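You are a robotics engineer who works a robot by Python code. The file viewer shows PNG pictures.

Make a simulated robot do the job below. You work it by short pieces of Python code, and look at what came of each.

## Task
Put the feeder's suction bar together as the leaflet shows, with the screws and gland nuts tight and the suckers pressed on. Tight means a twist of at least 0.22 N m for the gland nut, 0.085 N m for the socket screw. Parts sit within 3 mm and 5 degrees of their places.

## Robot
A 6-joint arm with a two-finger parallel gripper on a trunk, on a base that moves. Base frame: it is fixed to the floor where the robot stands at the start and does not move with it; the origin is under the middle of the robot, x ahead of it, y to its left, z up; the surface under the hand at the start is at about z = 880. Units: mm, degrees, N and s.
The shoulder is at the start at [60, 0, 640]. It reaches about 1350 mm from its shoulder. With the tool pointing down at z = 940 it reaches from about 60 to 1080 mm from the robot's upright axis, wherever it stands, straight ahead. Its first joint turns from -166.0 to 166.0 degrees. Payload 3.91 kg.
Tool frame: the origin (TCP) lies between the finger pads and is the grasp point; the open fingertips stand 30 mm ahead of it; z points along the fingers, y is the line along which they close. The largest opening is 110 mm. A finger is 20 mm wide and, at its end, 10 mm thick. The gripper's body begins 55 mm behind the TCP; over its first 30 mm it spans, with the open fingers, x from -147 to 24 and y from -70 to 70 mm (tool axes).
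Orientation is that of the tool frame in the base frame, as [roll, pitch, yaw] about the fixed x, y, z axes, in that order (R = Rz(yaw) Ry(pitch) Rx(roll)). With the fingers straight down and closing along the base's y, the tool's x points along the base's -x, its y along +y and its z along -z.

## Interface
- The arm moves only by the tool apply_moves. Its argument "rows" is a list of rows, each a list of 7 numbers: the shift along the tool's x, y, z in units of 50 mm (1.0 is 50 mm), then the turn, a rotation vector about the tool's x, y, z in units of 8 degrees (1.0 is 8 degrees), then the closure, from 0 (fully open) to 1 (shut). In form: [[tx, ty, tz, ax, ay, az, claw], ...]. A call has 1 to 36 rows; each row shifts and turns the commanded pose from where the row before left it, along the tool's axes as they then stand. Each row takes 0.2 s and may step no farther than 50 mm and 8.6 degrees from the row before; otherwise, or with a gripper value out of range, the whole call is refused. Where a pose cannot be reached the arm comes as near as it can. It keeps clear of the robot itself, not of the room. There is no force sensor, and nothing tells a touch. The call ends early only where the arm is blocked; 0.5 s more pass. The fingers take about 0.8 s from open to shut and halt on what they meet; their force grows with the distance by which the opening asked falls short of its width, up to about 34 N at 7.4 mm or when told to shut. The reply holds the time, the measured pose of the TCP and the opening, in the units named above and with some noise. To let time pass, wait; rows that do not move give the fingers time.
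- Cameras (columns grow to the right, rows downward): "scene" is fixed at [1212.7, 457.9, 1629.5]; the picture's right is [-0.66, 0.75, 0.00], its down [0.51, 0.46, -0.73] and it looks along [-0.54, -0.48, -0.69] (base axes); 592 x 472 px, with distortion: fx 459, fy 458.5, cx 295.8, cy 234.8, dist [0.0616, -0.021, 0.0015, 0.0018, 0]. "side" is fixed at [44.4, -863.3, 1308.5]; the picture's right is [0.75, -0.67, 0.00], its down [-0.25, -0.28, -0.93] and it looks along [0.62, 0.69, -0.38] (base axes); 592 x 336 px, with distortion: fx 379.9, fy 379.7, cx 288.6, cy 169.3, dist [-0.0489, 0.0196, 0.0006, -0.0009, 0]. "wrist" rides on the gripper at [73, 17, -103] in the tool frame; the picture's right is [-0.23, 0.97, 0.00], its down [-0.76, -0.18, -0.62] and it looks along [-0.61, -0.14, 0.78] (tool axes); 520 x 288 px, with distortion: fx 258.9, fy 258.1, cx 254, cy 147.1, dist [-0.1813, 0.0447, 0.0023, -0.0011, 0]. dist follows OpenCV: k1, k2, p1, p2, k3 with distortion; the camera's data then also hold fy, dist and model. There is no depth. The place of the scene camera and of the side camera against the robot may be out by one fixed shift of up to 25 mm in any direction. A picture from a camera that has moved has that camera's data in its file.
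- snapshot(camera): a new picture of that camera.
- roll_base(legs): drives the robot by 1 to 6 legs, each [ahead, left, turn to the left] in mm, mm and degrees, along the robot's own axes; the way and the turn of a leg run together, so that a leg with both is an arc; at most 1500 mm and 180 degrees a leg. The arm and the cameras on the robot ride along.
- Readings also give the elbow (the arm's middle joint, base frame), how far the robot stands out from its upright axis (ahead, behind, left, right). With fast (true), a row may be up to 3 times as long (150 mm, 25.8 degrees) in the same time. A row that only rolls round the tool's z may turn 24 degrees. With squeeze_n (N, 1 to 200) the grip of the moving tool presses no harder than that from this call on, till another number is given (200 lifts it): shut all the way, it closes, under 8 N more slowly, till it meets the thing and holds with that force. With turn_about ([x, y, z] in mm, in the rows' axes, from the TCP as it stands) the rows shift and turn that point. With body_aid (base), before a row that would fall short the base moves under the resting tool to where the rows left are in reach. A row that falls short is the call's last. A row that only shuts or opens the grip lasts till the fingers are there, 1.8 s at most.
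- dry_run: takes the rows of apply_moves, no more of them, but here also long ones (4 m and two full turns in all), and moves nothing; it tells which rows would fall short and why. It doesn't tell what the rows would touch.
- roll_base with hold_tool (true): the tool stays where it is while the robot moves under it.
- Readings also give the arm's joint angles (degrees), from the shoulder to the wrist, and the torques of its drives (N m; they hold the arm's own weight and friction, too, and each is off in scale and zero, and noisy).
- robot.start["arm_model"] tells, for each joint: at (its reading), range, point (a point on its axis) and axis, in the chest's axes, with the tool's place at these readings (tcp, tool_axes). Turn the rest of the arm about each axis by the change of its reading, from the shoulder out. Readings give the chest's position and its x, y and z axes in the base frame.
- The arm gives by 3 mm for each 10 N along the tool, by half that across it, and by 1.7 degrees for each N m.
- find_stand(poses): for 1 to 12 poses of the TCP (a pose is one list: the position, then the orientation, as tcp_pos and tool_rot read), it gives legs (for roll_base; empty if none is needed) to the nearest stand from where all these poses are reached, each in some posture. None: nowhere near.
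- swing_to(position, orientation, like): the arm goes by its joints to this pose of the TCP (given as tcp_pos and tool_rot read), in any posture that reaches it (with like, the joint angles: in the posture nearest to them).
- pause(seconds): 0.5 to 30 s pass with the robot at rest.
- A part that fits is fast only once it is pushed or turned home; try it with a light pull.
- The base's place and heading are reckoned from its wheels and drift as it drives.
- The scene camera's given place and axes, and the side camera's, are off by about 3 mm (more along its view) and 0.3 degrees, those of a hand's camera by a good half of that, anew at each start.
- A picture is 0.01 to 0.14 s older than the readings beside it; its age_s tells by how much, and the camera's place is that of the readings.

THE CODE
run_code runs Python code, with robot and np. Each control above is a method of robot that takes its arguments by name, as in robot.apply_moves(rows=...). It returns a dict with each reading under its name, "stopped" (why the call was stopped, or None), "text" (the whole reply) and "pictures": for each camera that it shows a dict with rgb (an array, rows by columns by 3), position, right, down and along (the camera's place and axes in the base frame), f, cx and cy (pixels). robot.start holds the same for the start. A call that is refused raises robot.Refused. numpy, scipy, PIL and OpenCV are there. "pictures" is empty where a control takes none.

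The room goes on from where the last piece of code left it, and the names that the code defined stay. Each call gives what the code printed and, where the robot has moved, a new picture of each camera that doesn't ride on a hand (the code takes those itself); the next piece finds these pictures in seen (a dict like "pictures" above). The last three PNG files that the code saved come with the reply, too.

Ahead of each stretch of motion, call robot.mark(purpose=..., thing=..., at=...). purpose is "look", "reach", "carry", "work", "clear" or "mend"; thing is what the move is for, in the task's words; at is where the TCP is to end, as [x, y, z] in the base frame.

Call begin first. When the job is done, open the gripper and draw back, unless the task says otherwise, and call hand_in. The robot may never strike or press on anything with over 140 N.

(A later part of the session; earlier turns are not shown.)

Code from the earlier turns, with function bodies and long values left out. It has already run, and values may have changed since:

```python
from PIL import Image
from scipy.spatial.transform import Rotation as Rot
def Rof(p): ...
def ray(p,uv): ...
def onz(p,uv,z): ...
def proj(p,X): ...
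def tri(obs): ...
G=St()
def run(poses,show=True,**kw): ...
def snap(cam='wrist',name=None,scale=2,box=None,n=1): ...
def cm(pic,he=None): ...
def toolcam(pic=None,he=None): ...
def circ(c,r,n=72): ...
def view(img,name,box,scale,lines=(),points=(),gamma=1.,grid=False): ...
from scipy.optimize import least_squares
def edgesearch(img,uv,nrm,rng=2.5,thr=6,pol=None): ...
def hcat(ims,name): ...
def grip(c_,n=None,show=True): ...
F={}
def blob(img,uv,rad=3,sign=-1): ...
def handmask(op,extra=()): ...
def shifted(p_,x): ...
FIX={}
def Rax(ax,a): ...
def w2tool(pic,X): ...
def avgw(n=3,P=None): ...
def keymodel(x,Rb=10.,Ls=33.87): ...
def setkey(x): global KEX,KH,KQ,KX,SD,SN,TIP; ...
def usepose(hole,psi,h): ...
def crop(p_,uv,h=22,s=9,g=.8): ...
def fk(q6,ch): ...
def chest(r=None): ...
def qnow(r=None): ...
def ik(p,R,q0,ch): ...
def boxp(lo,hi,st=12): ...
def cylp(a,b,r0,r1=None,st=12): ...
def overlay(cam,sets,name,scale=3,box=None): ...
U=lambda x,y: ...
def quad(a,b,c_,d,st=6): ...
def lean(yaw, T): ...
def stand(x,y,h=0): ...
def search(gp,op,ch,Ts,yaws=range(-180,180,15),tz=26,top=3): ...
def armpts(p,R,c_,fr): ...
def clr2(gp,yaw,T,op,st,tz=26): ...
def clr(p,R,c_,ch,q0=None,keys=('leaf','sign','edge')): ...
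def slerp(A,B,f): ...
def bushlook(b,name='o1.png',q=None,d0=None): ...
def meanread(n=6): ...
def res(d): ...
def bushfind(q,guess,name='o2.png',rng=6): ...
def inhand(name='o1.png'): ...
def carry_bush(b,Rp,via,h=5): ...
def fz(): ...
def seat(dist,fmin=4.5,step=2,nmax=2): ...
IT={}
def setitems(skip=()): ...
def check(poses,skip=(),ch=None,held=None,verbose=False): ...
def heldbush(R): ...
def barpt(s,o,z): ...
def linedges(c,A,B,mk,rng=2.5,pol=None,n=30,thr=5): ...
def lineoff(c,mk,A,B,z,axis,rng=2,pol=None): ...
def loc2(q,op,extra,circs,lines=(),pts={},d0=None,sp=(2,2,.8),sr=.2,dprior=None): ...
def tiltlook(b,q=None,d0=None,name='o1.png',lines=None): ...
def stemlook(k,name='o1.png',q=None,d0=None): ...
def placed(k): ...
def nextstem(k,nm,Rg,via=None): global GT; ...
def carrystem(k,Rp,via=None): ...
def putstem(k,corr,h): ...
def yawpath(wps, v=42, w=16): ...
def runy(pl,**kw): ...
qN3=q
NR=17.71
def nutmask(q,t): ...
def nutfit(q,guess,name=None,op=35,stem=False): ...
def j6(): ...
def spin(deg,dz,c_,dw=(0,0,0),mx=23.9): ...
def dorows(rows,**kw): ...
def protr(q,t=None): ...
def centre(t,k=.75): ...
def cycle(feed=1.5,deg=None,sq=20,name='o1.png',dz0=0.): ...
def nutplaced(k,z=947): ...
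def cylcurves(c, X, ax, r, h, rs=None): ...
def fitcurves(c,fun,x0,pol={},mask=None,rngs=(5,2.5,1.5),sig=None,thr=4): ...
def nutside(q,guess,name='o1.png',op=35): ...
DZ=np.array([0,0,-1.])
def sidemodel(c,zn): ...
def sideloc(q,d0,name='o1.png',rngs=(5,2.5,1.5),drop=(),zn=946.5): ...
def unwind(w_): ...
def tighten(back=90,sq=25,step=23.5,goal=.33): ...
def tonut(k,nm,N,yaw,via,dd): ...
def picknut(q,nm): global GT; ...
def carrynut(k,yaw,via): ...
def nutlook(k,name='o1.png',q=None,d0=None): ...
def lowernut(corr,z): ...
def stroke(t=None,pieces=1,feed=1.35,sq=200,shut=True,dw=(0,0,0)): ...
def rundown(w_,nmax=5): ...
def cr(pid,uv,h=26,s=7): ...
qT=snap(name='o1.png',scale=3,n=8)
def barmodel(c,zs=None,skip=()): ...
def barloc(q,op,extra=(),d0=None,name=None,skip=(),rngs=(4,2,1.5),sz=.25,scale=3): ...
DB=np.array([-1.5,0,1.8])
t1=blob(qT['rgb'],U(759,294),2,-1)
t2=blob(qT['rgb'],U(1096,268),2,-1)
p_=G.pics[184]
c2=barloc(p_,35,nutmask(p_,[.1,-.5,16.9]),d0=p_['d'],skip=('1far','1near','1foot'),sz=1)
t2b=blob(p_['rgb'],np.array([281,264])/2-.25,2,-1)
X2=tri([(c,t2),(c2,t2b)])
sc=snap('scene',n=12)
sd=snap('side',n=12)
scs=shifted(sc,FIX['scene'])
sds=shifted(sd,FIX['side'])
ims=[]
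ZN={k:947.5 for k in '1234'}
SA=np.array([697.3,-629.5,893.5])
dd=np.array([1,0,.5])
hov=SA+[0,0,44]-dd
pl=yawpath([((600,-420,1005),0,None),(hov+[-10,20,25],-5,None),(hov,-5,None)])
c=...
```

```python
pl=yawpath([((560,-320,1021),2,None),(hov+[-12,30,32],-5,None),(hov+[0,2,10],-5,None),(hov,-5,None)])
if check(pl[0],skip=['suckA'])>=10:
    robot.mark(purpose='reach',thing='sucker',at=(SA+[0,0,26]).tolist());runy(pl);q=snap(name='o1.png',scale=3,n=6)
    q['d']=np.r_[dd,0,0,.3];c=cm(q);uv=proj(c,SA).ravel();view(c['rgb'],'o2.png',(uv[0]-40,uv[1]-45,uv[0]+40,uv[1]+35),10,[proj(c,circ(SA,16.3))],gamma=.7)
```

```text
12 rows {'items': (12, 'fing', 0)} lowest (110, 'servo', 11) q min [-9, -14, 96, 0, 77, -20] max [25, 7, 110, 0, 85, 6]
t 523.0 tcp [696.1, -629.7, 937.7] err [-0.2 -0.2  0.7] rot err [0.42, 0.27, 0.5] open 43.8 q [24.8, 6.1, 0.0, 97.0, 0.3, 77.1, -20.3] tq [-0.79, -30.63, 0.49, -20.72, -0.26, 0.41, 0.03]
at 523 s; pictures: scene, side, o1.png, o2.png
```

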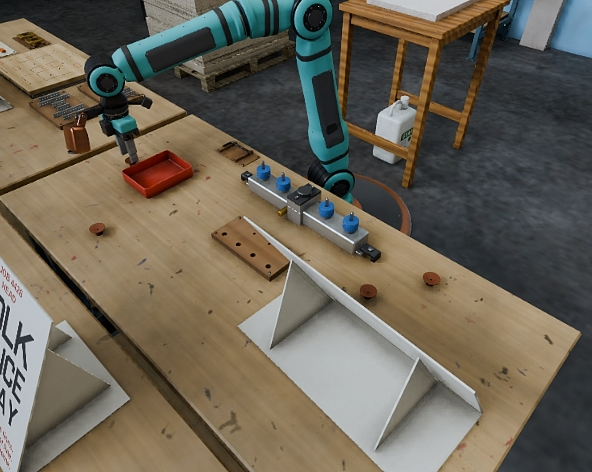

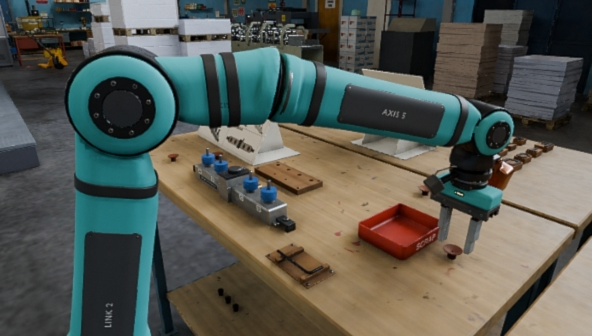

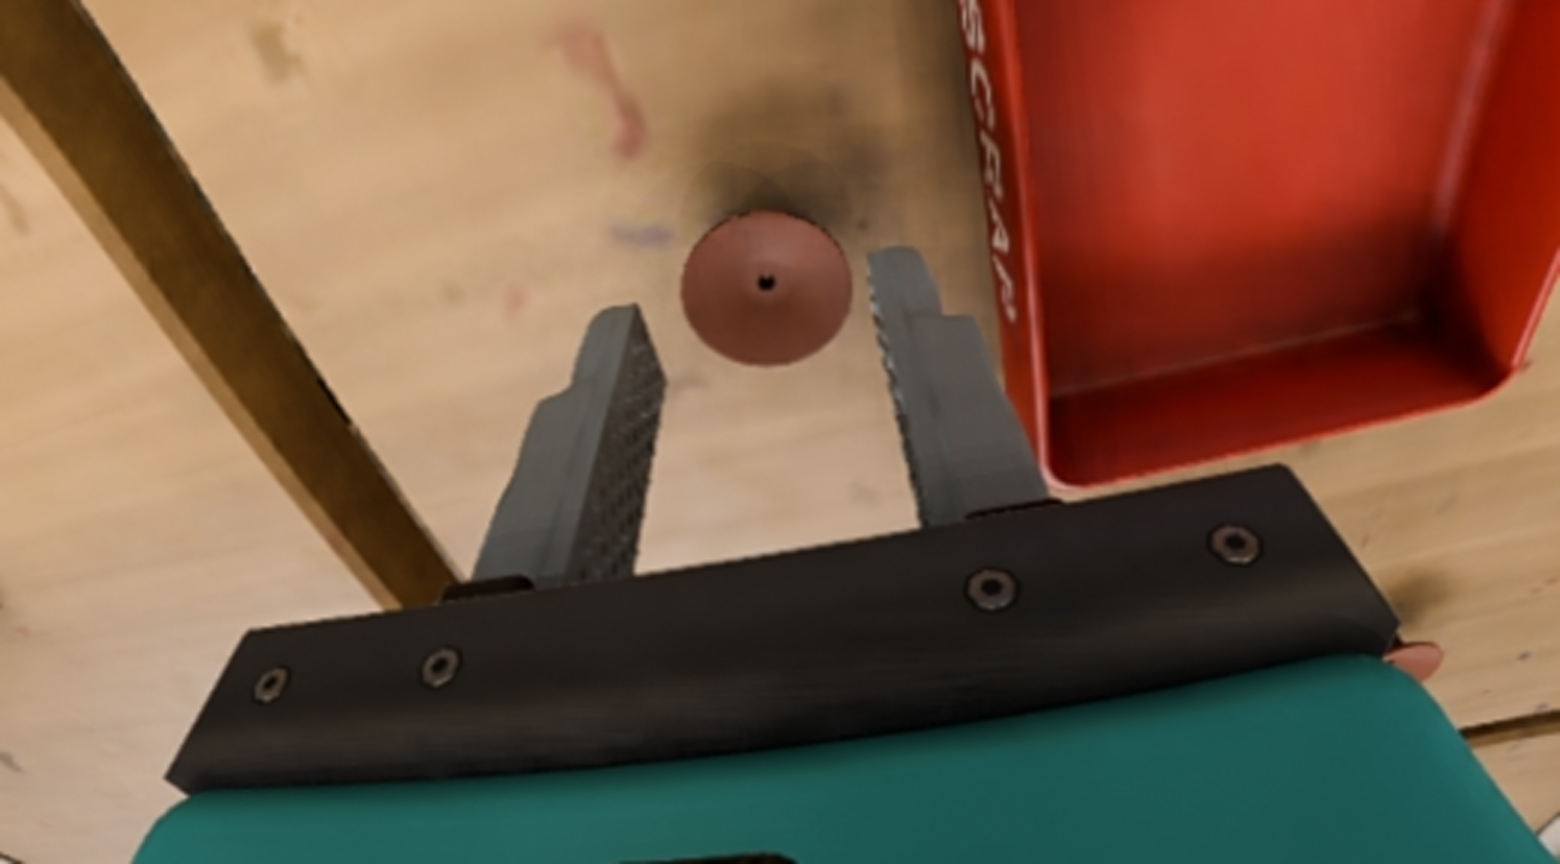

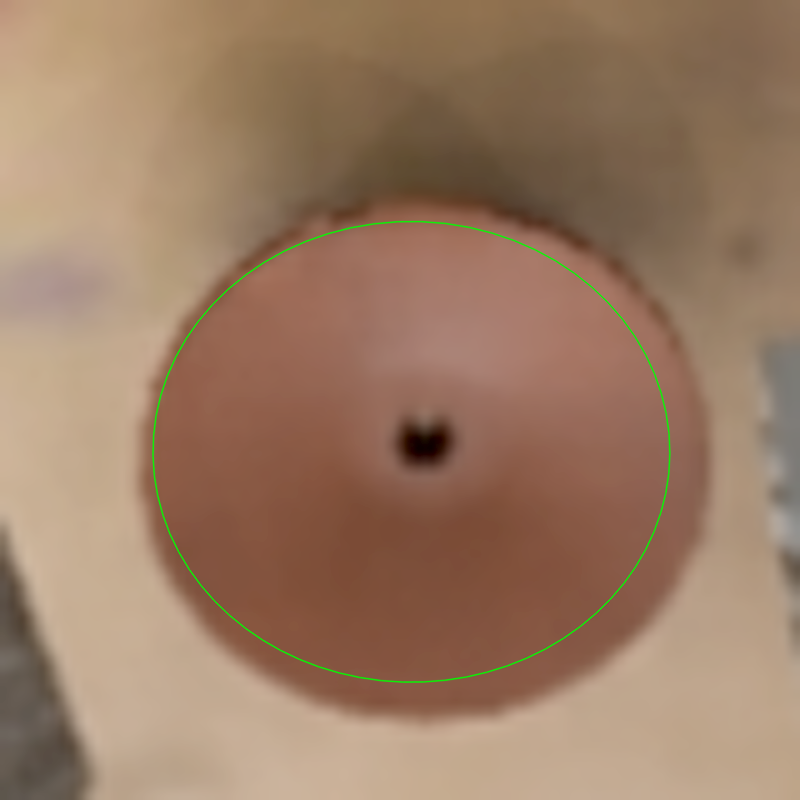

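```python
qSA=q
def suckcurves(c,X,r,h,rn,ax=DZ,neck=True):
    v=c['position']-X;u=v-(v@ax)*ax;u/=np.linalg.norm(u);w=np.cross(ax,u);P=lambda a,rr,s:X+np.outer(np.cos(a)*rr,u)+np.outer(np.sin(a)*rr,w)+ax*s;rd=np.radians
    C=dict(far=P(rd(np.linspace(85,275,40)),r,0),near=P(rd(np.linspace(-70,70,26)),r,.8))
    if neck: C['foot']=P(rd(np.linspace(-80,80,20)),rn,h)
    return C
ims=[]
for p_,g,hu in[(qN3,(535.8,234.1),(1382,247)),(G.pics[152],(535.8,234.1),(95,181)),(G.pics[110],(916.8,-445.3),(287,486)),(G.pics[108],(535.8,234.1),(1407,71)),(G.pics[165],(653.6,154),None)]:
    c=cm(p_);X0=np.array([*g,894.5])
    if hu: X0=onz(c,U(*hu),889.5);X0[2]=894.5
    fun=lambda y:suckcurves(c,y[:3],y[3],y[2]-876.7,y[4])
    x,L_,E_=fitcurves(c,fun,np.r_[X0,17.8,8],rngs=(4,3,2,1.5))
    if hu:
        o_,d_=ray(c,blob(p_['rgb'],U(*hu),2,-1));t=((x[:3]-o_)[:2]@d_[:2])/(d_[:2]@d_[:2]);print('   hole',o_+d_*t)
    A=np.vstack(L_);ims.append(view(c['rgb'],None,(*(A.min(0)-5),*(A.max(0)+5)),7,L_,E_,gamma=.7))
hcat(ims,'o1.png')
```

```text
fit [538.61 233.75 895.32  17.39   8.32] rms 0.17 {'far': (40, 0.02), 'near': (26, 0.09), 'foot': (20, -0.0)}
   hole [538.61 233.73 889.62]
fit [535.4  228.68 895.32  17.85   8.08] rms 0.16 {'far': (40, -0.01), 'near': (26, -0.07), 'foot': (20, 0.01)}
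   hole [535.52 228.73 890.21]
fit [ 915.78 -447.42  895.63   17.49    8.04] rms 0.15 {'far': (40, 0.0), 'near': (26, 0.08), 'foot': (20, 0.0)}
   hole [ 915.73 -447.43  889.91]
fit [534.25 228.77 895.37  17.64   8.1 ] rms 0.17 {'far': (40, 0.01), 'near': (26, 0.09), 'foot': (20, 0.04)}
   hole [534.35 228.73 889.88]
fit [644.98 145.52 894.54  17.49   7.75] rms 0.17 {'far': (38, 0.01), 'near': (26, -0.04), 'foot': (20, -0.01)}
at 523 s; pictures: o1.png
```

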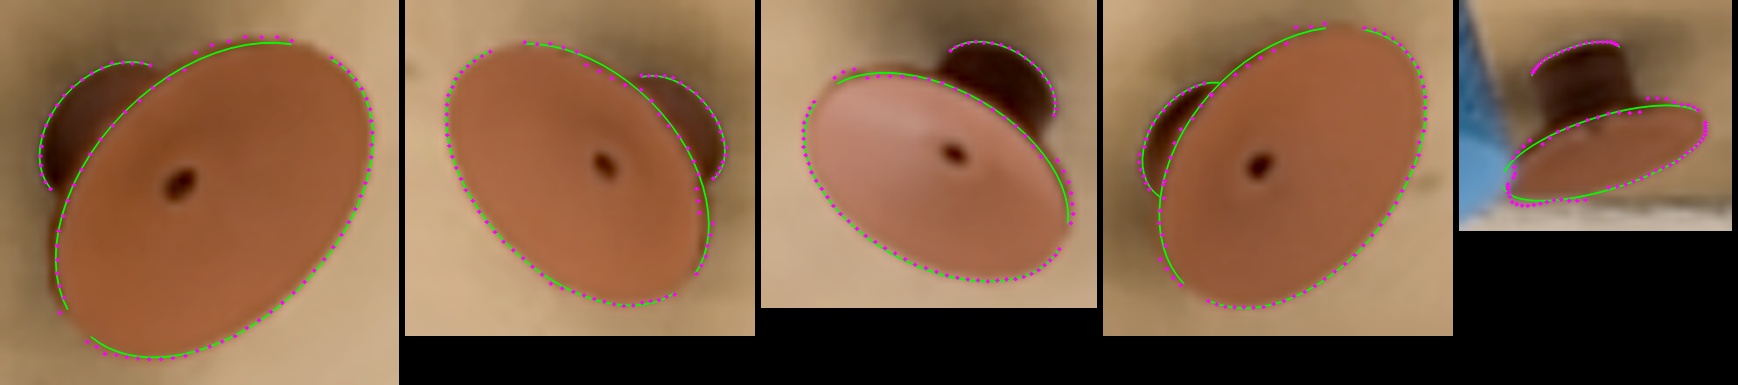

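```python
import inspect
q=snap(n=4);view(q['rgb'],'a.png',(0,0,520,288),3,gamma=.8)
import os;print([f for f in os.listdir('.') if f.endswith('.png')][:200])
print(IT.keys())
```

```text
['o3.png', 'a1.png', 'a2.png', 'a.png', 'c.png', 'scene.png', 'w.png', 'o1.png', 'b2.png', 'o2.png', 'b3.png', 'b1.png', 'side.png', 'b.png']
dict_keys(['bar', 'b1', 'b2', 'b3', 'b4', 'rack', 'tray', 'suckA', 'suckB', 'suckC', 'suckD', 'st1', 'st2', 'st3', 'st4', 'n4', 'n3', 'n2', 'n1'])
at 523 s; pictures: a.png
```

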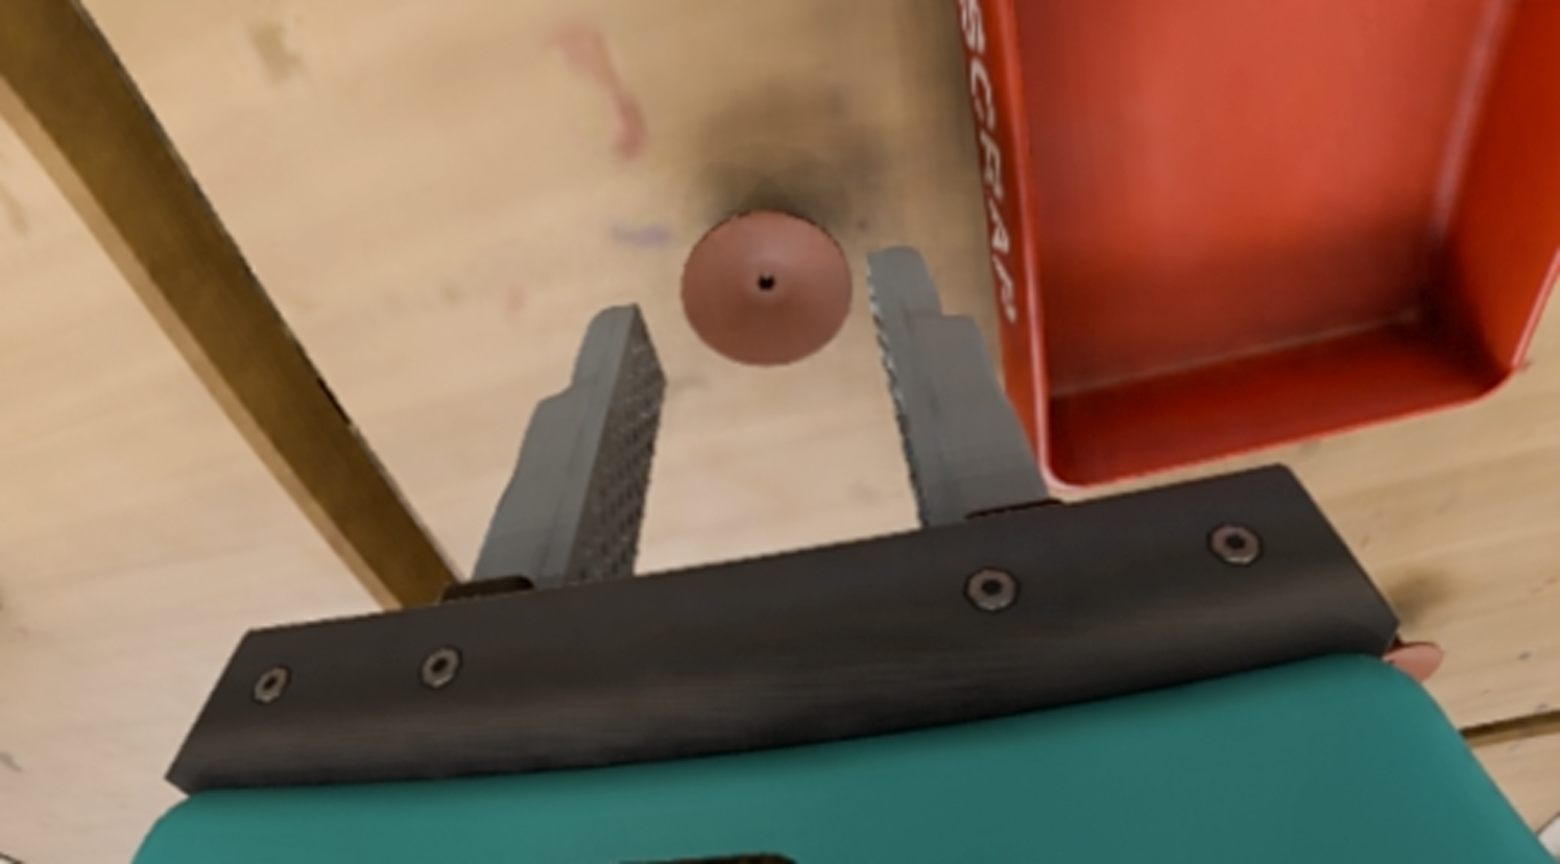

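```python
q['d']=np.zeros(6);c=cm(q)
def fitsuck(c,x0,name='a.png',mask=None,r=17.6,sig=(5,5,5)):
    x,L,E=fitcurves(c,lambda y:suckcurves(c,np.array(y[:3]),r,18.6,8.1,neck=False),x0,mask=mask,sig=np.array(sig)/.4,rngs=(6,3,1.5))
    uv=proj(c,x[:3]);h=blob(c['rgb'],proj(c,x[:3]-[0,0,5.4]),2.5)
    print('hole',onz(c,h,x[2]-5.4))
    if name: view(c['rgb'],name,(uv[0]-70,uv[1]-50,uv[0]+70,uv[1]+50),8,L,E+[h[None]],.8)
    return x
x=fitsuck(c,[697.3,-629.5,895.3])
print(w2tool(x) if False else G.R.T@(x-G.p))
x2,L,E=fitcurves(c,lambda y:suckcurves(c,np.array([y[0],y[1],895.3]),y[2],18.6,8.1,neck=False),[697.3,-629.5,17.6])
print(G.r['tcp_pos'],fz())
```

```text
fit [ 695.81 -628.46  897.1 ] rms 0.16 {'far': (40, 0.0), 'near': (26, -0.12)}
hole [ 695.86 -628.45  891.7 ]
[ 0.58  0.99 39.9 ]
fit [ 696.7  -628.74   17.82] rms 0.16 {'far': (40, 0.01), 'near': (26, -0.11)}
[696.1, -629.7, 937.7] [ 0.36 -0.1  -0.51  0.04]
at 523 s; pictures: a.png
```

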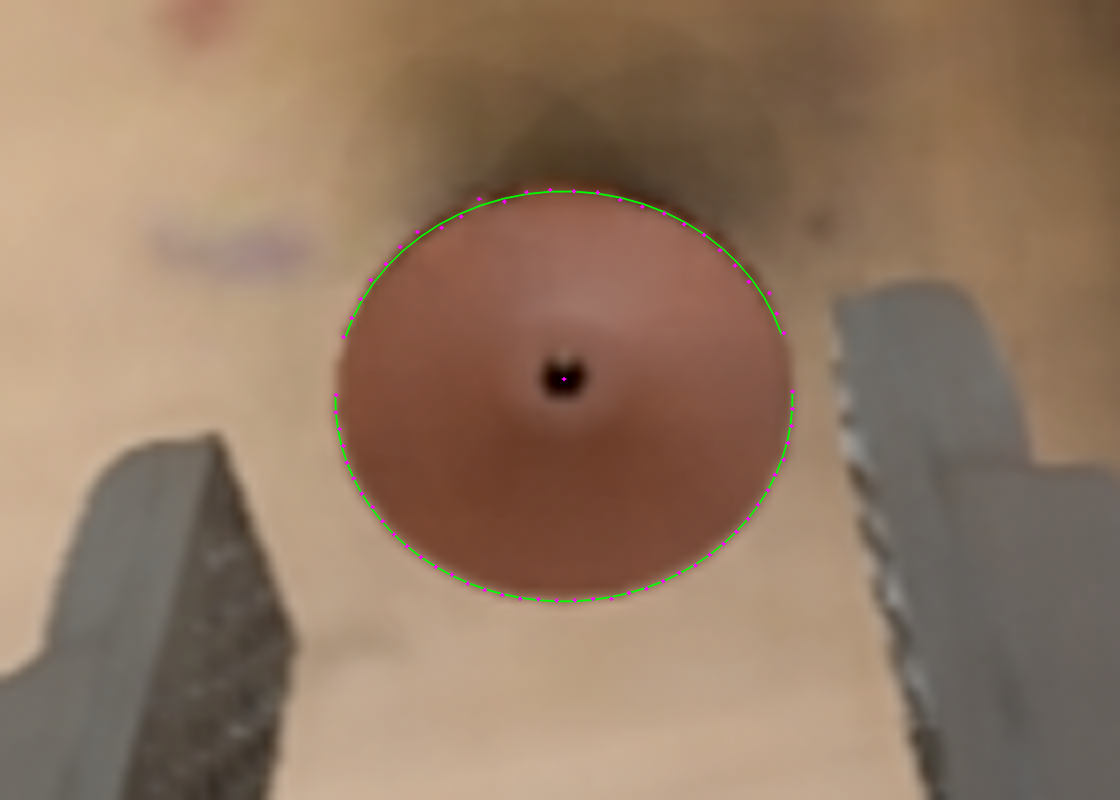

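```python
P=G.p+G.R@np.array([.2,1.4,18.])
print(P)
robot.mark(purpose='reach',thing='sucker',at=P.tolist())
run([(G.p+(P-G.p)*[1,1,.55],G.R,G.c),(P,G.R,G.c)])
r=grip(1.0,12)
print(fz())
q=snap(n=3);q['d']=np.zeros(6);c=cm(q)
x=fitsuck(c,G.p+G.R@[0,-.5,22.5],mask=handmask(G.r['opening'] if 'opening' in G.r else 35));print(G.R.T@(x-G.p))
```

```text
[ 696.22 -628.09  919.  ]
t 523.9 tcp [694.6, -628.1, 918.4] err [-1.62 -0.01 -0.6 ] rot err [0.42, 0.27, 0.5] open 43.8 q [24.7, 6.3, 0.0, 98.7, 0.4, 75.2, -20.2] tq [0.02, -30.75, 0.81, -20.14, -0.17, 0.28, -0.06]
t 525.2 tcp [694.4, -627.6, 918.5] err [-1.82  0.49 -0.5 ] rot err [0.32, 0.17, 0.5] open 34.3 q [24.6, 6.2, 0.0, 98.8, 0.2, 75.0, -20.1] tq [-0.38, -29.53, 1.06, -20.03, -0.19, 0.31, -0.08]
[-0.15 -0.13  0.91 -0.06]
fit [ 696.71 -628.61  897.12] rms 0.16 {'far': (24, 0.02), 'near': (20, -0.01)}
hole [ 696.45 -628.61  891.72]
[-0.53 -0.47 21.88]
at 525 s; pictures: scene, side, a.png
```

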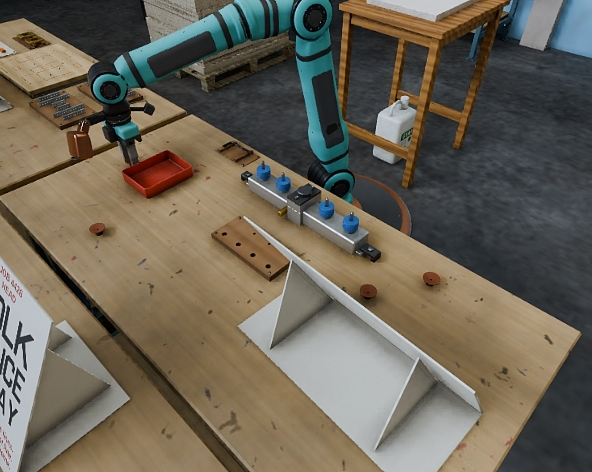

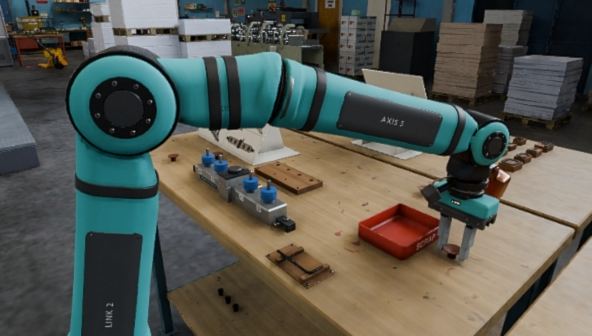

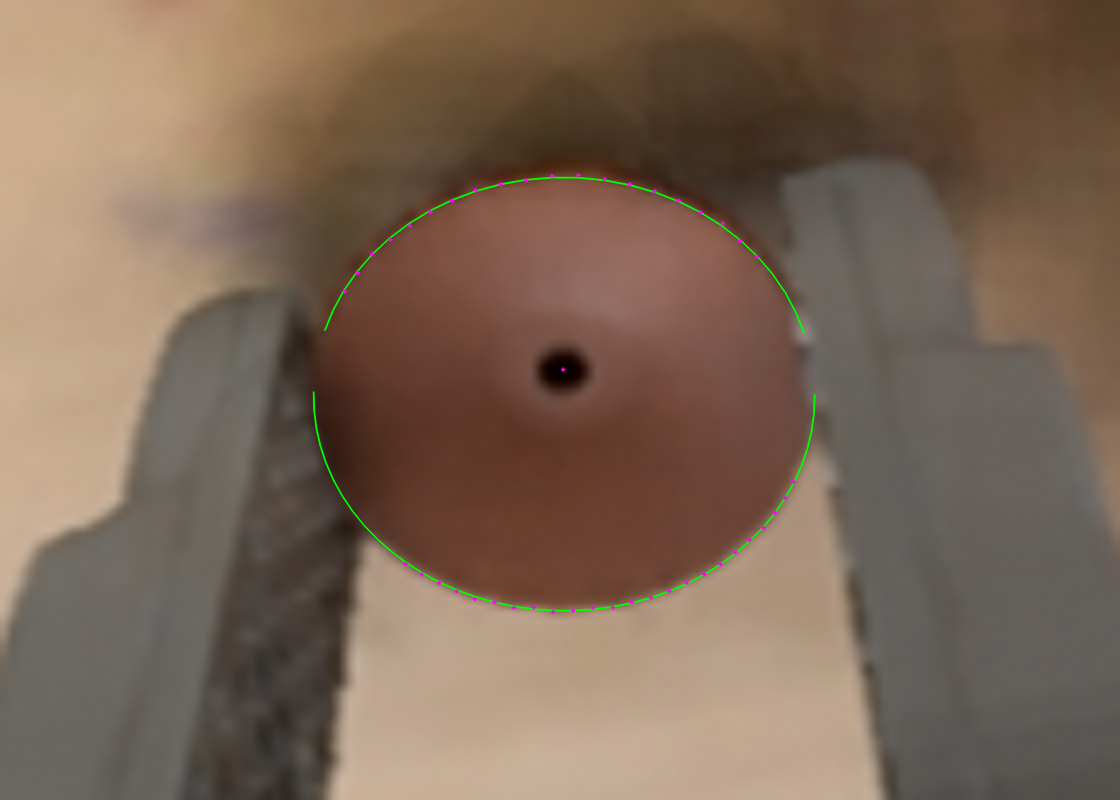

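```python
IT.pop('suckA',None)
ST={1:np.array([533.9,-264.6,970.8]),2:np.array([537.3,-191.8,970.8]),3:np.array([543.1,-47.3,970.8]),4:np.array([546.75,24.8,970.8])}
def suckpts(X): 
    a=np.radians(np.arange(0,360,20));return np.vstack([np.c_[X[0]+r_*np.cos(a),X[1]+r_*np.sin(a),np.full(len(a),X[2]+z_)] for r_,z_ in((17.6,0),(8.1,18.6))])
GR=np.array([-.5,-.5,21.9]);GT=GR+[0,0,18.6]
Rt=lean(-12,0);P=ST[1]+[0,0,8]-Rt@GT-np.array([-2,0,2.5]);print(P)
pl=yawpath([(G.p+[0,0,45],None,None),(G.p+[-25,45,100],-6,None),(P+[12,-30,14],-12,None),(P,-12,None)])
m=check(pl[0],held=suckpts(GR));print(m)
if m>5:
    robot.mark(purpose='carry',thing='sucker',at=P.tolist())
    runy(pl);print(fz())
    q=snap(n=4)
    view(q['rgb'],'b.png',(0,0,520,288),3,gamma=.8)
```

```text
[ 535.51 -264.01 1016.8 ]
13 rows {'items': (12, 'fing', 12), 'held': (5, '', 12)} lowest (114, 'servo', 0) q min [-12, -15, 94, 0, 77, -20] max [25, 6, 110, 0, 86, 24]
5
at 525 s; pictures: none, as the robot has not moved
```

```python
robot.mark(purpose='carry',thing='sucker',at=P.tolist())
runy(pl);print(fz())
q=snap(n=4)
def suckhull(X): return suckpts(X)
c=barloc(q,34.3,[suckpts(GR)],np.r_[-2,0,2.5,-.15,.1,.35],'b.png',skip=('1far',))
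tc=toolcam();tc['rgb']=q['rgb']
print(tc['position'],DZ)
view(q['rgb'],'c.png',(0,0,520,288),3,gamma=.8)
```

```text
t 529.0 tcp [532.7, -264.6, 1017.3] err [-2.81 -0.59  0.5 ] rot err [0.1, 0.49, 0.8] open 34.3 q [-11.9, -14.9, 0.0, 109.8, 0.2, 85.3, 23.2] tq [0.02, -7.91, 1.03, -20.6, -0.31, 0.27, -0.04]
[ 0.11 -0.07 -0.29 -0.02]
d [-1.04 -0.6   0.02 -0.13  0.02  0.55  0.01  0.17  0.    0.  ] {'n1near': -0.0, 'n1foot': -0.1, 'n2far': -0.2, 'n2near': -0.1, 'n2foot': -0.1, 'r2': 0.1, 'dt': 0.2}
[  73.35   17.26 -102.91] [ 0.  0. -1.]
at 529 s; pictures: scene, side, b.png, c.png
```

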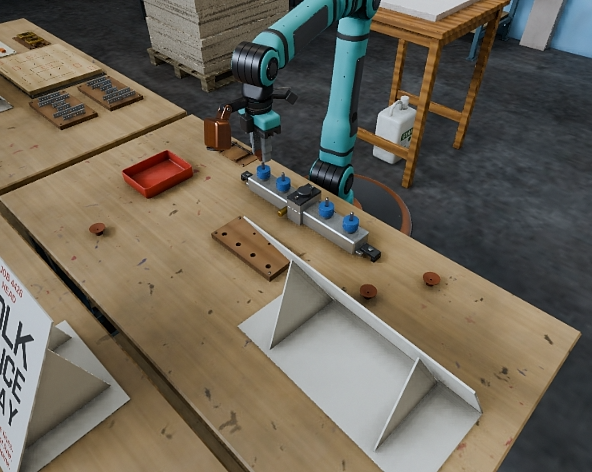

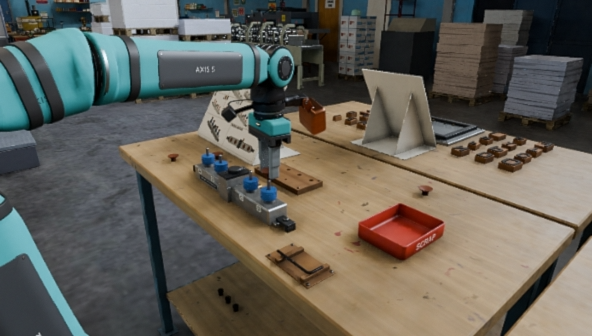

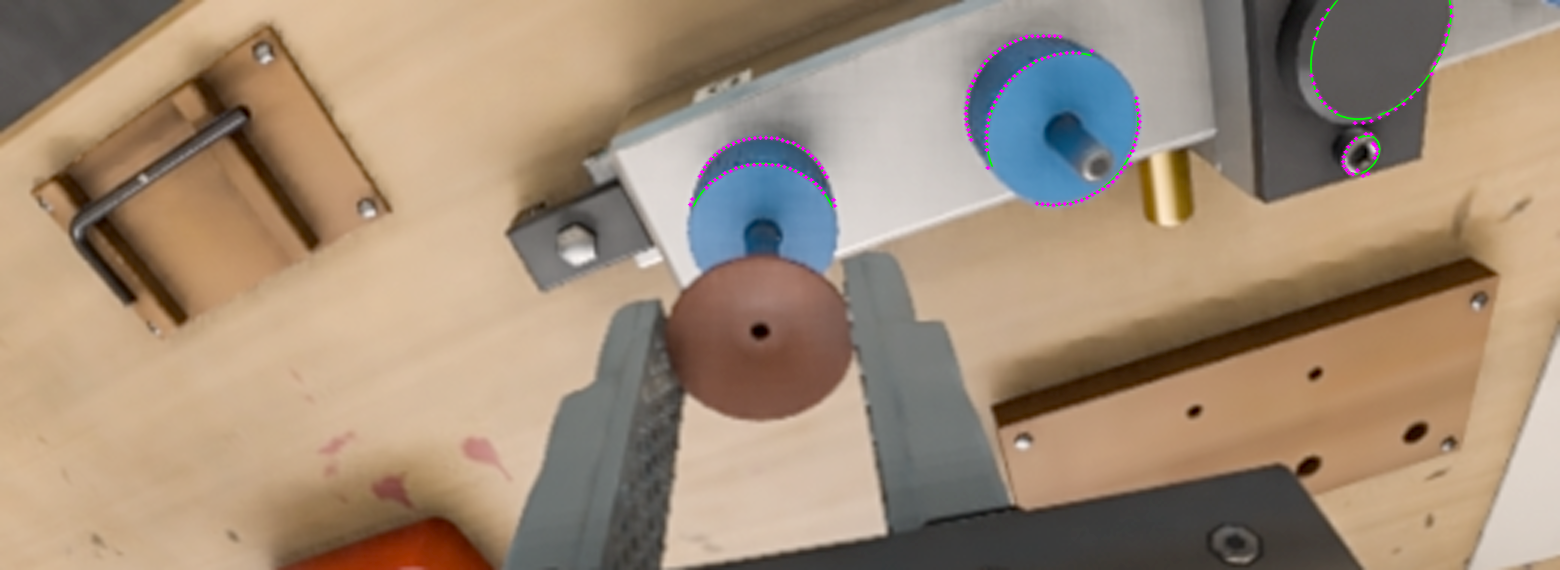

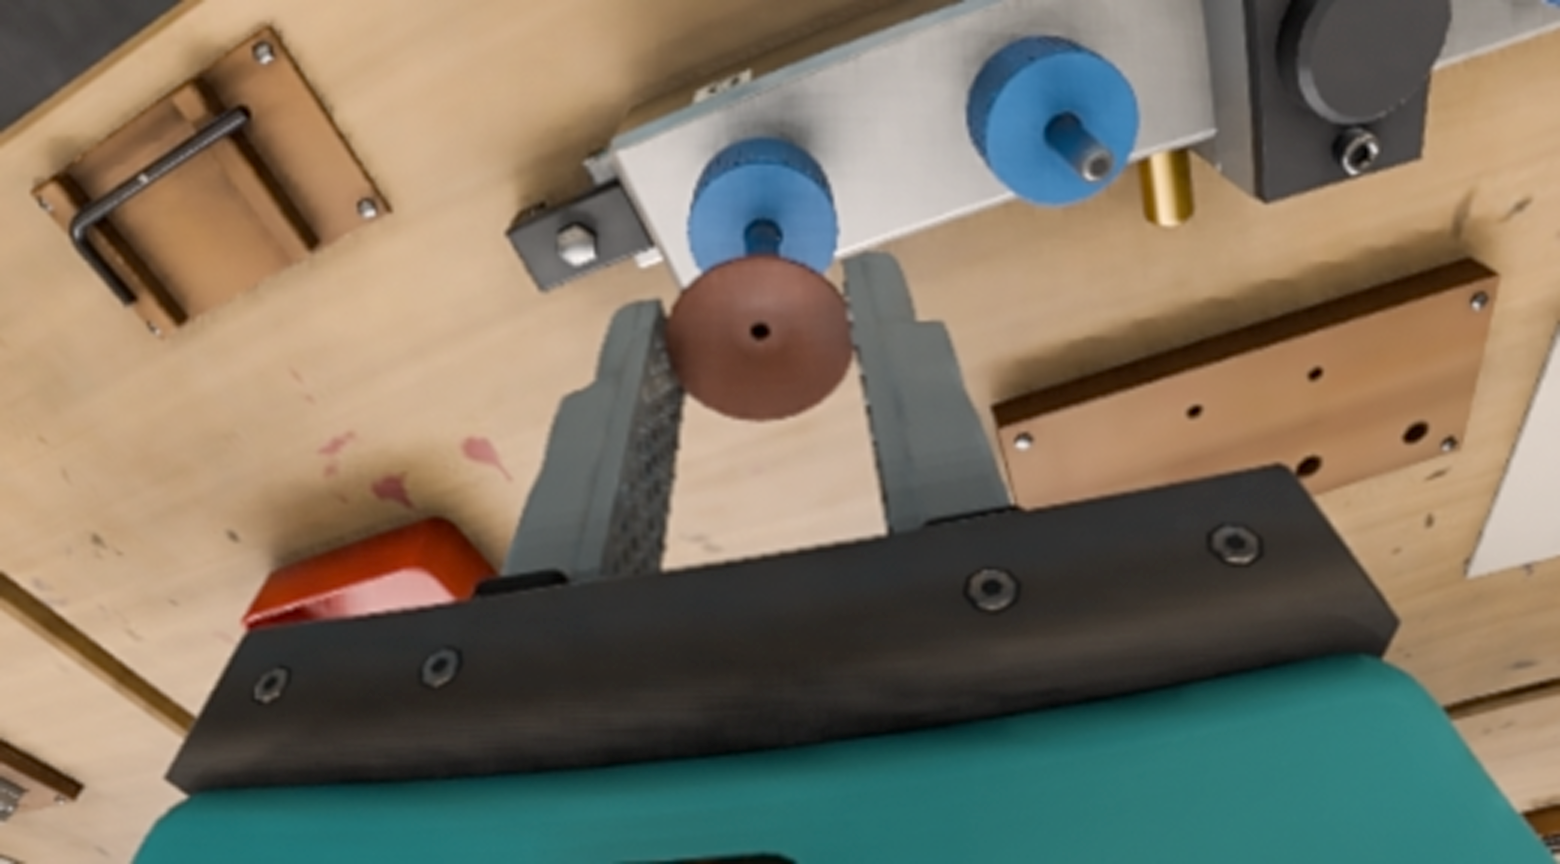

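```python
def heldsuck(q,op=34.3,x0=None,name=None):
    q0=dict(q,d=np.zeros(6));c=cm(q0);p,R=q['cmd'][:2]
    x0=GR if x0 is None else x0
    x,L,E=fitcurves(c,lambda y:suckcurves(c,p+R@np.array(y[:3]),17.6,18.6,8.1,ax=-R[:,2],neck=False),x0,mask=handmask(op),sig=np.array([5,5,5])/.4,rngs=(6,3,1.5))
    X=p+R@x;h=blob(c['rgb'],proj(c,X+R[:,2]*5.4),2.5);o,d=ray(c,h);o=R.T@(o-p);d=R.T@d;H=o+d*(x[2]+5.4-o[2])/d[2]
    print('rim',x,'hole off',(H-x)[:2])
    if name: uv=proj(c,X);view(c['rgb'],name,(uv[0]-70,uv[1]-65,uv[0]+70,uv[1]+40),8,L,E+[h[None]],.8)
    return x,(H-x)[:2]
print('on table');xt,ht=heldsuck(G.pics[-2])
print('now');xs,hs=heldsuck(q,name='a.png')
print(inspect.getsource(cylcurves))
c=cm(q)
def circ(X,r,n=24): a=np.linspace(0,2*np.pi,n);return np.array(X)+np.c_[r*np.cos(a),r*np.sin(a),0*a]
L=[]
for k in(1,2):
    L+=[proj(c,circ(ST[k],3.85)),proj(c,circ(np.r_[F['b%d'%k][:2],947.5],3.85))]
view(q['rgb'],'b.png',(220,10,400,110),8,L,gamma=.7)
```

```text
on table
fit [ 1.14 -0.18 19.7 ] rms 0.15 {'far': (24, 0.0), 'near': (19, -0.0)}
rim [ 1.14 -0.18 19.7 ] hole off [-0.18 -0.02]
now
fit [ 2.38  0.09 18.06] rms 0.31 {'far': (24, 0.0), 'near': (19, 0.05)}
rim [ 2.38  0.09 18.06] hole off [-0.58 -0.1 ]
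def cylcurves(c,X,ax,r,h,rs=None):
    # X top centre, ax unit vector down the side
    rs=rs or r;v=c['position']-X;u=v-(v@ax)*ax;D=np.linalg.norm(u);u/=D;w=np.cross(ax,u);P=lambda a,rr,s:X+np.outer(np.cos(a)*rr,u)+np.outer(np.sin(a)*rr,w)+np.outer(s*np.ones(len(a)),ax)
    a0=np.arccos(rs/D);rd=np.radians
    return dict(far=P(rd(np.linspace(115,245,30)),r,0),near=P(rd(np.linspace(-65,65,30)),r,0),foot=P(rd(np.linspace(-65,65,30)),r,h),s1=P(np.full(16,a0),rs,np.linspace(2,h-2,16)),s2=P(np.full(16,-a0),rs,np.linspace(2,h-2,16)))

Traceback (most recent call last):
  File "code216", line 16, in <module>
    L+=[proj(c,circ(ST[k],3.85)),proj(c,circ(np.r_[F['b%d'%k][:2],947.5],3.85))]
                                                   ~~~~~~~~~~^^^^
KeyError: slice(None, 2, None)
at 529 s; pictures: a.png
```

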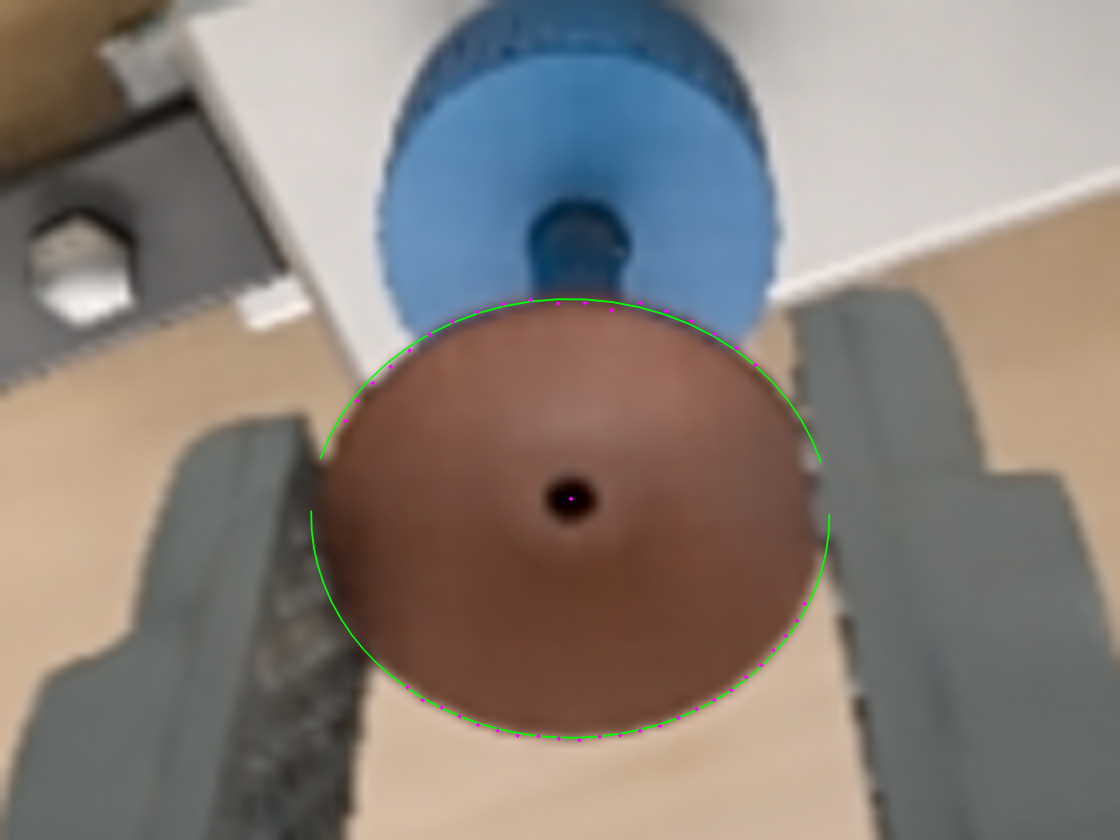

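```python
def heldsuck(q,op=34.3,x0=None,name=None,tilt=True,sig=(3,3,3,10)):
    q0=dict(q,d=np.zeros(6));c=cm(q0);p,R=q['cmd'][:2]
    x0=np.r_[GR if x0 is None else x0,0];axf=lambda y:R@Rax([0,1,0],y[3])@[0,0,1]
    fun=lambda y:suckcurves(c,p+R@np.array(y[:3]),17.6,18.6,8.1,ax=axf(y),neck=False)
    x=x0.copy();h=blob(c['rgb'],proj(c,p+R@x[:3]+axf(x)*5.4),2.5);mk=handmask(op)
    for rng in(6,3,1.5):
        ob={}
        for k,P in fun(x).items():
            uv=proj(c,P);tg=np.gradient(uv,axis=0);tg/=np.linalg.norm(tg,axis=1)[:,None];nr=np.c_[tg[:,1],-tg[:,0]];e,ok=edgesearch(c['rgb'],uv,nr,rng,4,None);ok&=mk(e);ob[k]=(e,nr,ok)
        def res(y):
            C=fun(y);return np.concatenate([((proj(c,C[k])-e)*nr).sum(1)[ok]*.6 for k,(e,nr,ok) in ob.items()]+[(proj(c,p+R@y[:3]+axf(y)*5.4)-h)*2,(y-x0)/np.array(sig)*.3])
        o=least_squares(res,x,loss='cauchy',f_scale=.35);x=o.x;h=blob(c['rgb'],proj(c,p+R@x[:3]+axf(x)*5.4),2.5)
    foot=x[:3]+Rax([0,1,0],x[3])@[0,0,18.6]
    print('rim,tilt',x,'foot',foot,'hole px',h,'rms %.2f'%(1.48*np.median(abs(o.fun))))
    if name: uv=proj(c,p+R@x[:3]);view(c['rgb'],name,(uv[0]-70,uv[1]-65,uv[0]+70,uv[1]+40),8,[proj(c,np.vstack([P,P[::-1]])) for P in fun(x).values()],[v[0][v[2]] for v in ob.values()]+[h[None]],.8)
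    return x,foot
qt=G.pics[-2]
print('on table');xt,ht=heldsuck(qt)
print('now');xs,hs=heldsuck(q,name='a.png')
Image.fromarray(np.hstack([view(qt['rgb'],None,(210,70,300,150),8),view(q['rgb'],None,(210,70,300,150),8)])).save('c.png')
print(F['b1'])
c=cm(q);L=[]
BX={1:(533.4,-264.2),2:(536.8,-191.4),3:(543.3,-48.1),4:(546.75,24.8)}
for k in(1,2):
    L+=[proj(c,circ(ST[k],3.85)),proj(c,circ(np.r_[BX[k],947.5],3.85))]
view(q['rgb'],'b.png',(220,10,400,110),8,L,gamma=.7)
```

```text
on table
rim,tilt [-0.42 -0.49 21.74  0.12] foot [-0.39 -0.49 40.34] hole px [252.91 109.69] rms 0.09
now
rim,tilt [ 0.1  -0.43 21.39 -1.48] foot [-0.38 -0.43 39.98] hole px [252.88 109.84] rms 0.10
{'c': array([ 533.42, -264.2 ,  934.17]), 'r': np.float64(10.145079886609214), 'sd': array([0.49, 0.47, 0.68])}
at 529 s; pictures: a.png, c.png, b.png
```

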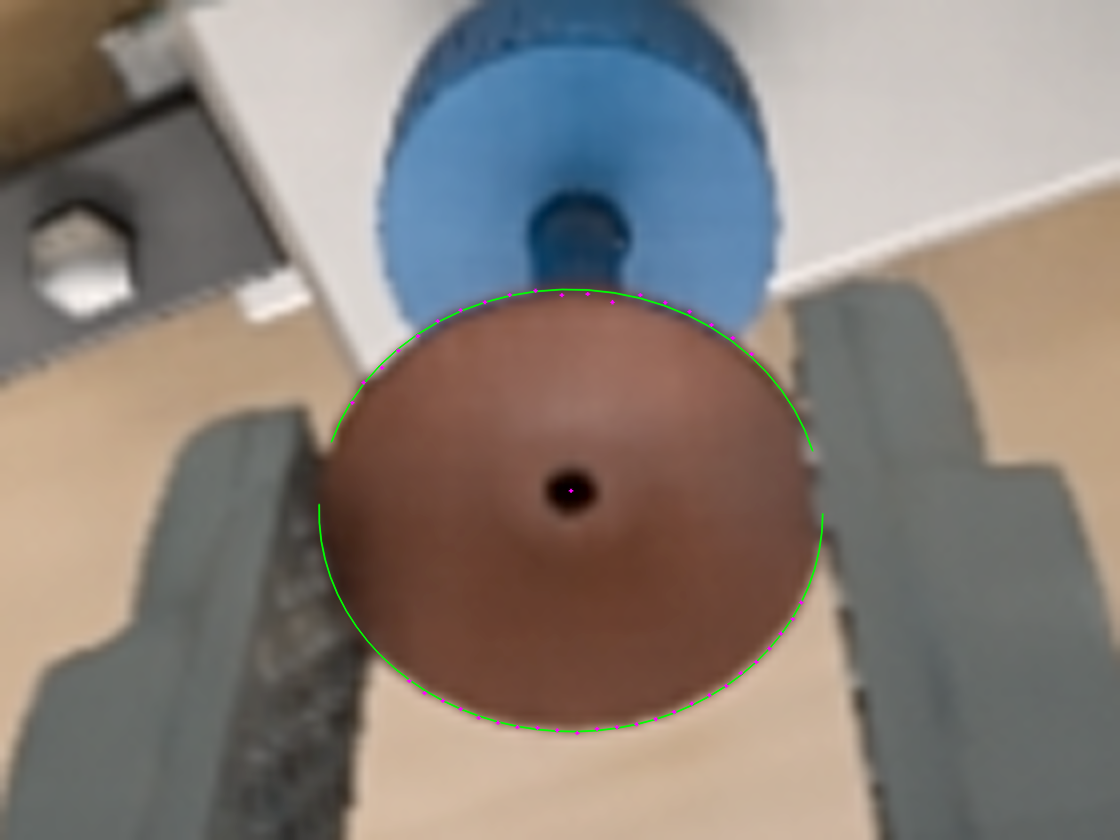

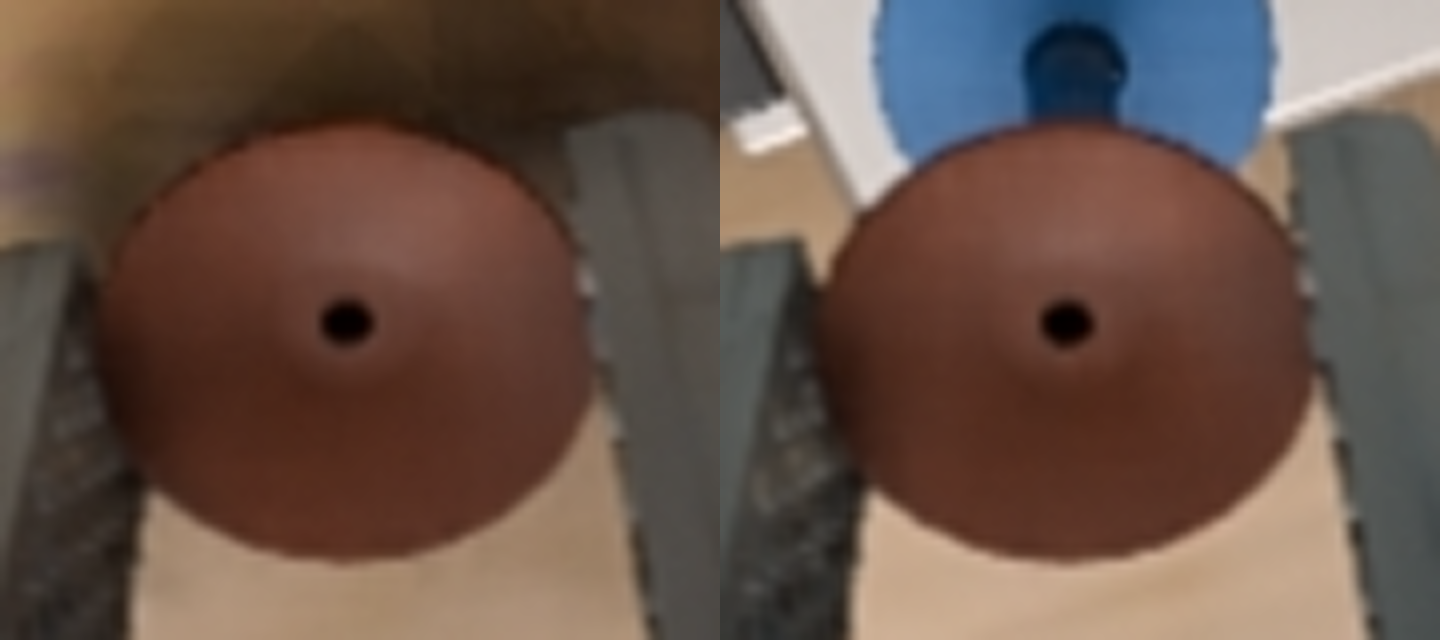

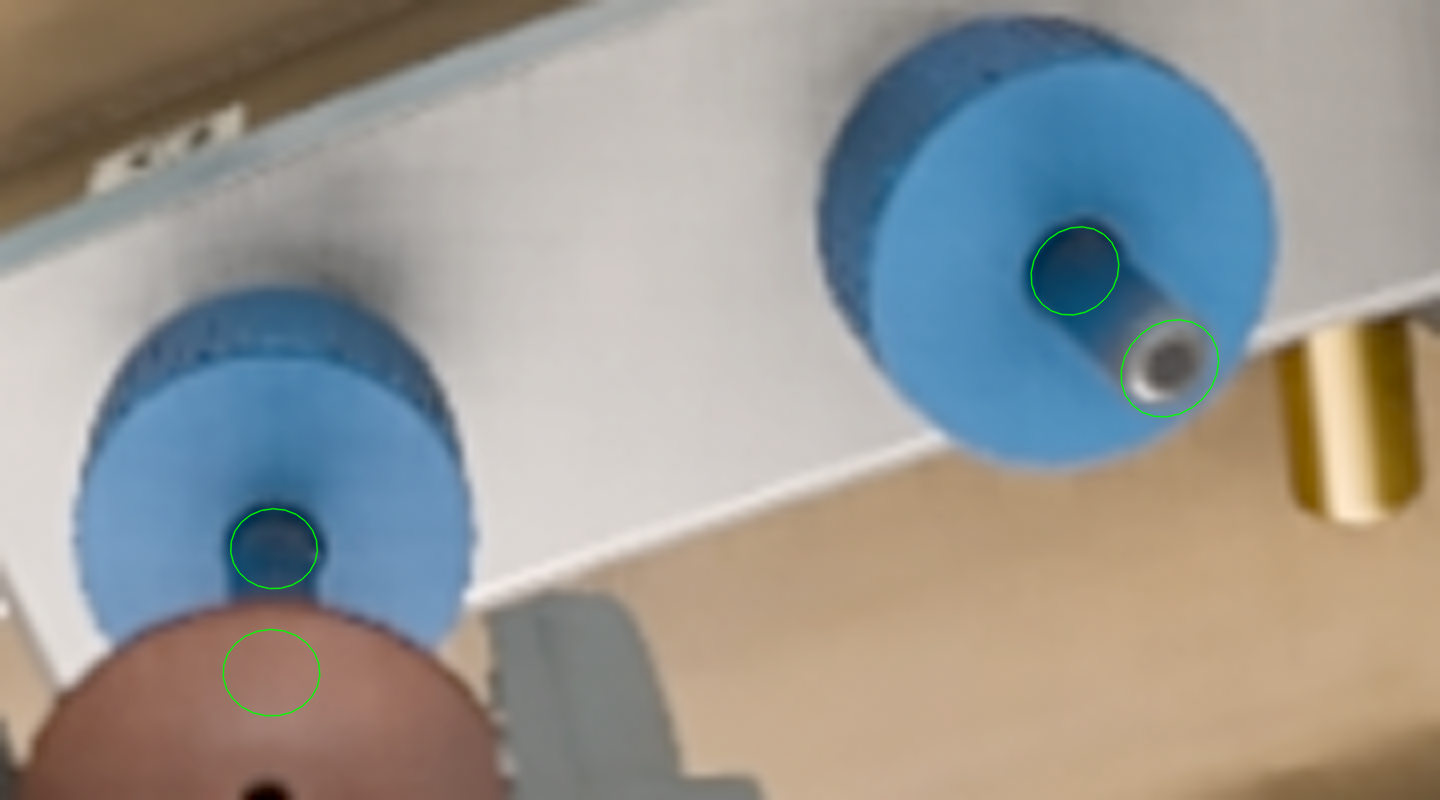

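```python
ST[1]=np.array([533.6,-264.5,970.8]);ST[2]=np.array([537.0,-191.8,970.8])
GR=np.array([-.85,-.55,22.4]);GT=GR+[0,0,18.6]
def truept(q,X): 
    d=q['d'];return q['cmd'][0]+d[:3]+Rot.from_rotvec(d[3:],degrees=True).as_matrix()@q['cmd'][1]@X
e=ST[1]-truept(q,GT);print(e)
P=G.p+e+[0,0,-3]
robot.mark(purpose='work',thing='sucker',at=(P-[0,0,8]).tolist())
run([(G.p+e*[1,1,0]+[0,0,e[2]+2.5],G.R,G.c),(G.p+e,G.R,G.c),(P,G.R,G.c)]);print(fz())
q=snap(n=3);c=barloc(q,34.3,[suckpts(GR)],None,None,skip=('1far',));xs,ft=heldsuck(q,name='a.png');print('foot-stem',truept(q,ft+[-.45,-.05,.7])-ST[1])
```

```text
[-1.58  0.9  -5.02]
t 530.1 tcp [531.5, -263.1, 1010.8] err [-2.43  0.01  2.02] rot err [0.1, 0.49, 0.7] open 34.3 q [-12.1, -15.0, 0.0, 110.7, 0.2, 84.6, 23.5] tq [-0.92, -7.46, 0.73, -20.26, -0.49, 0.25, 0.01]
[-0.1   0.43  0.38  0.01]
d [-1.34 -0.14  0.84 -0.15  0.    0.55  0.02  0.06  0.    0.  ] {'n1near': 0.1, 'n1foot': -0.1, 'n2far': -0.1, 'n2near': -0.1, 'n2foot': -0.1, 'r2': -0.0, 'dt': 0.1}
rim,tilt [ 0.   -0.45 21.62 -1.85] foot [-0.6  -0.45 40.21] hole px [252.87 109.83] rms 0.09
foot-stem [-0.08  0.45 -2.1 ]
at 530 s; pictures: scene, side, a.png
```

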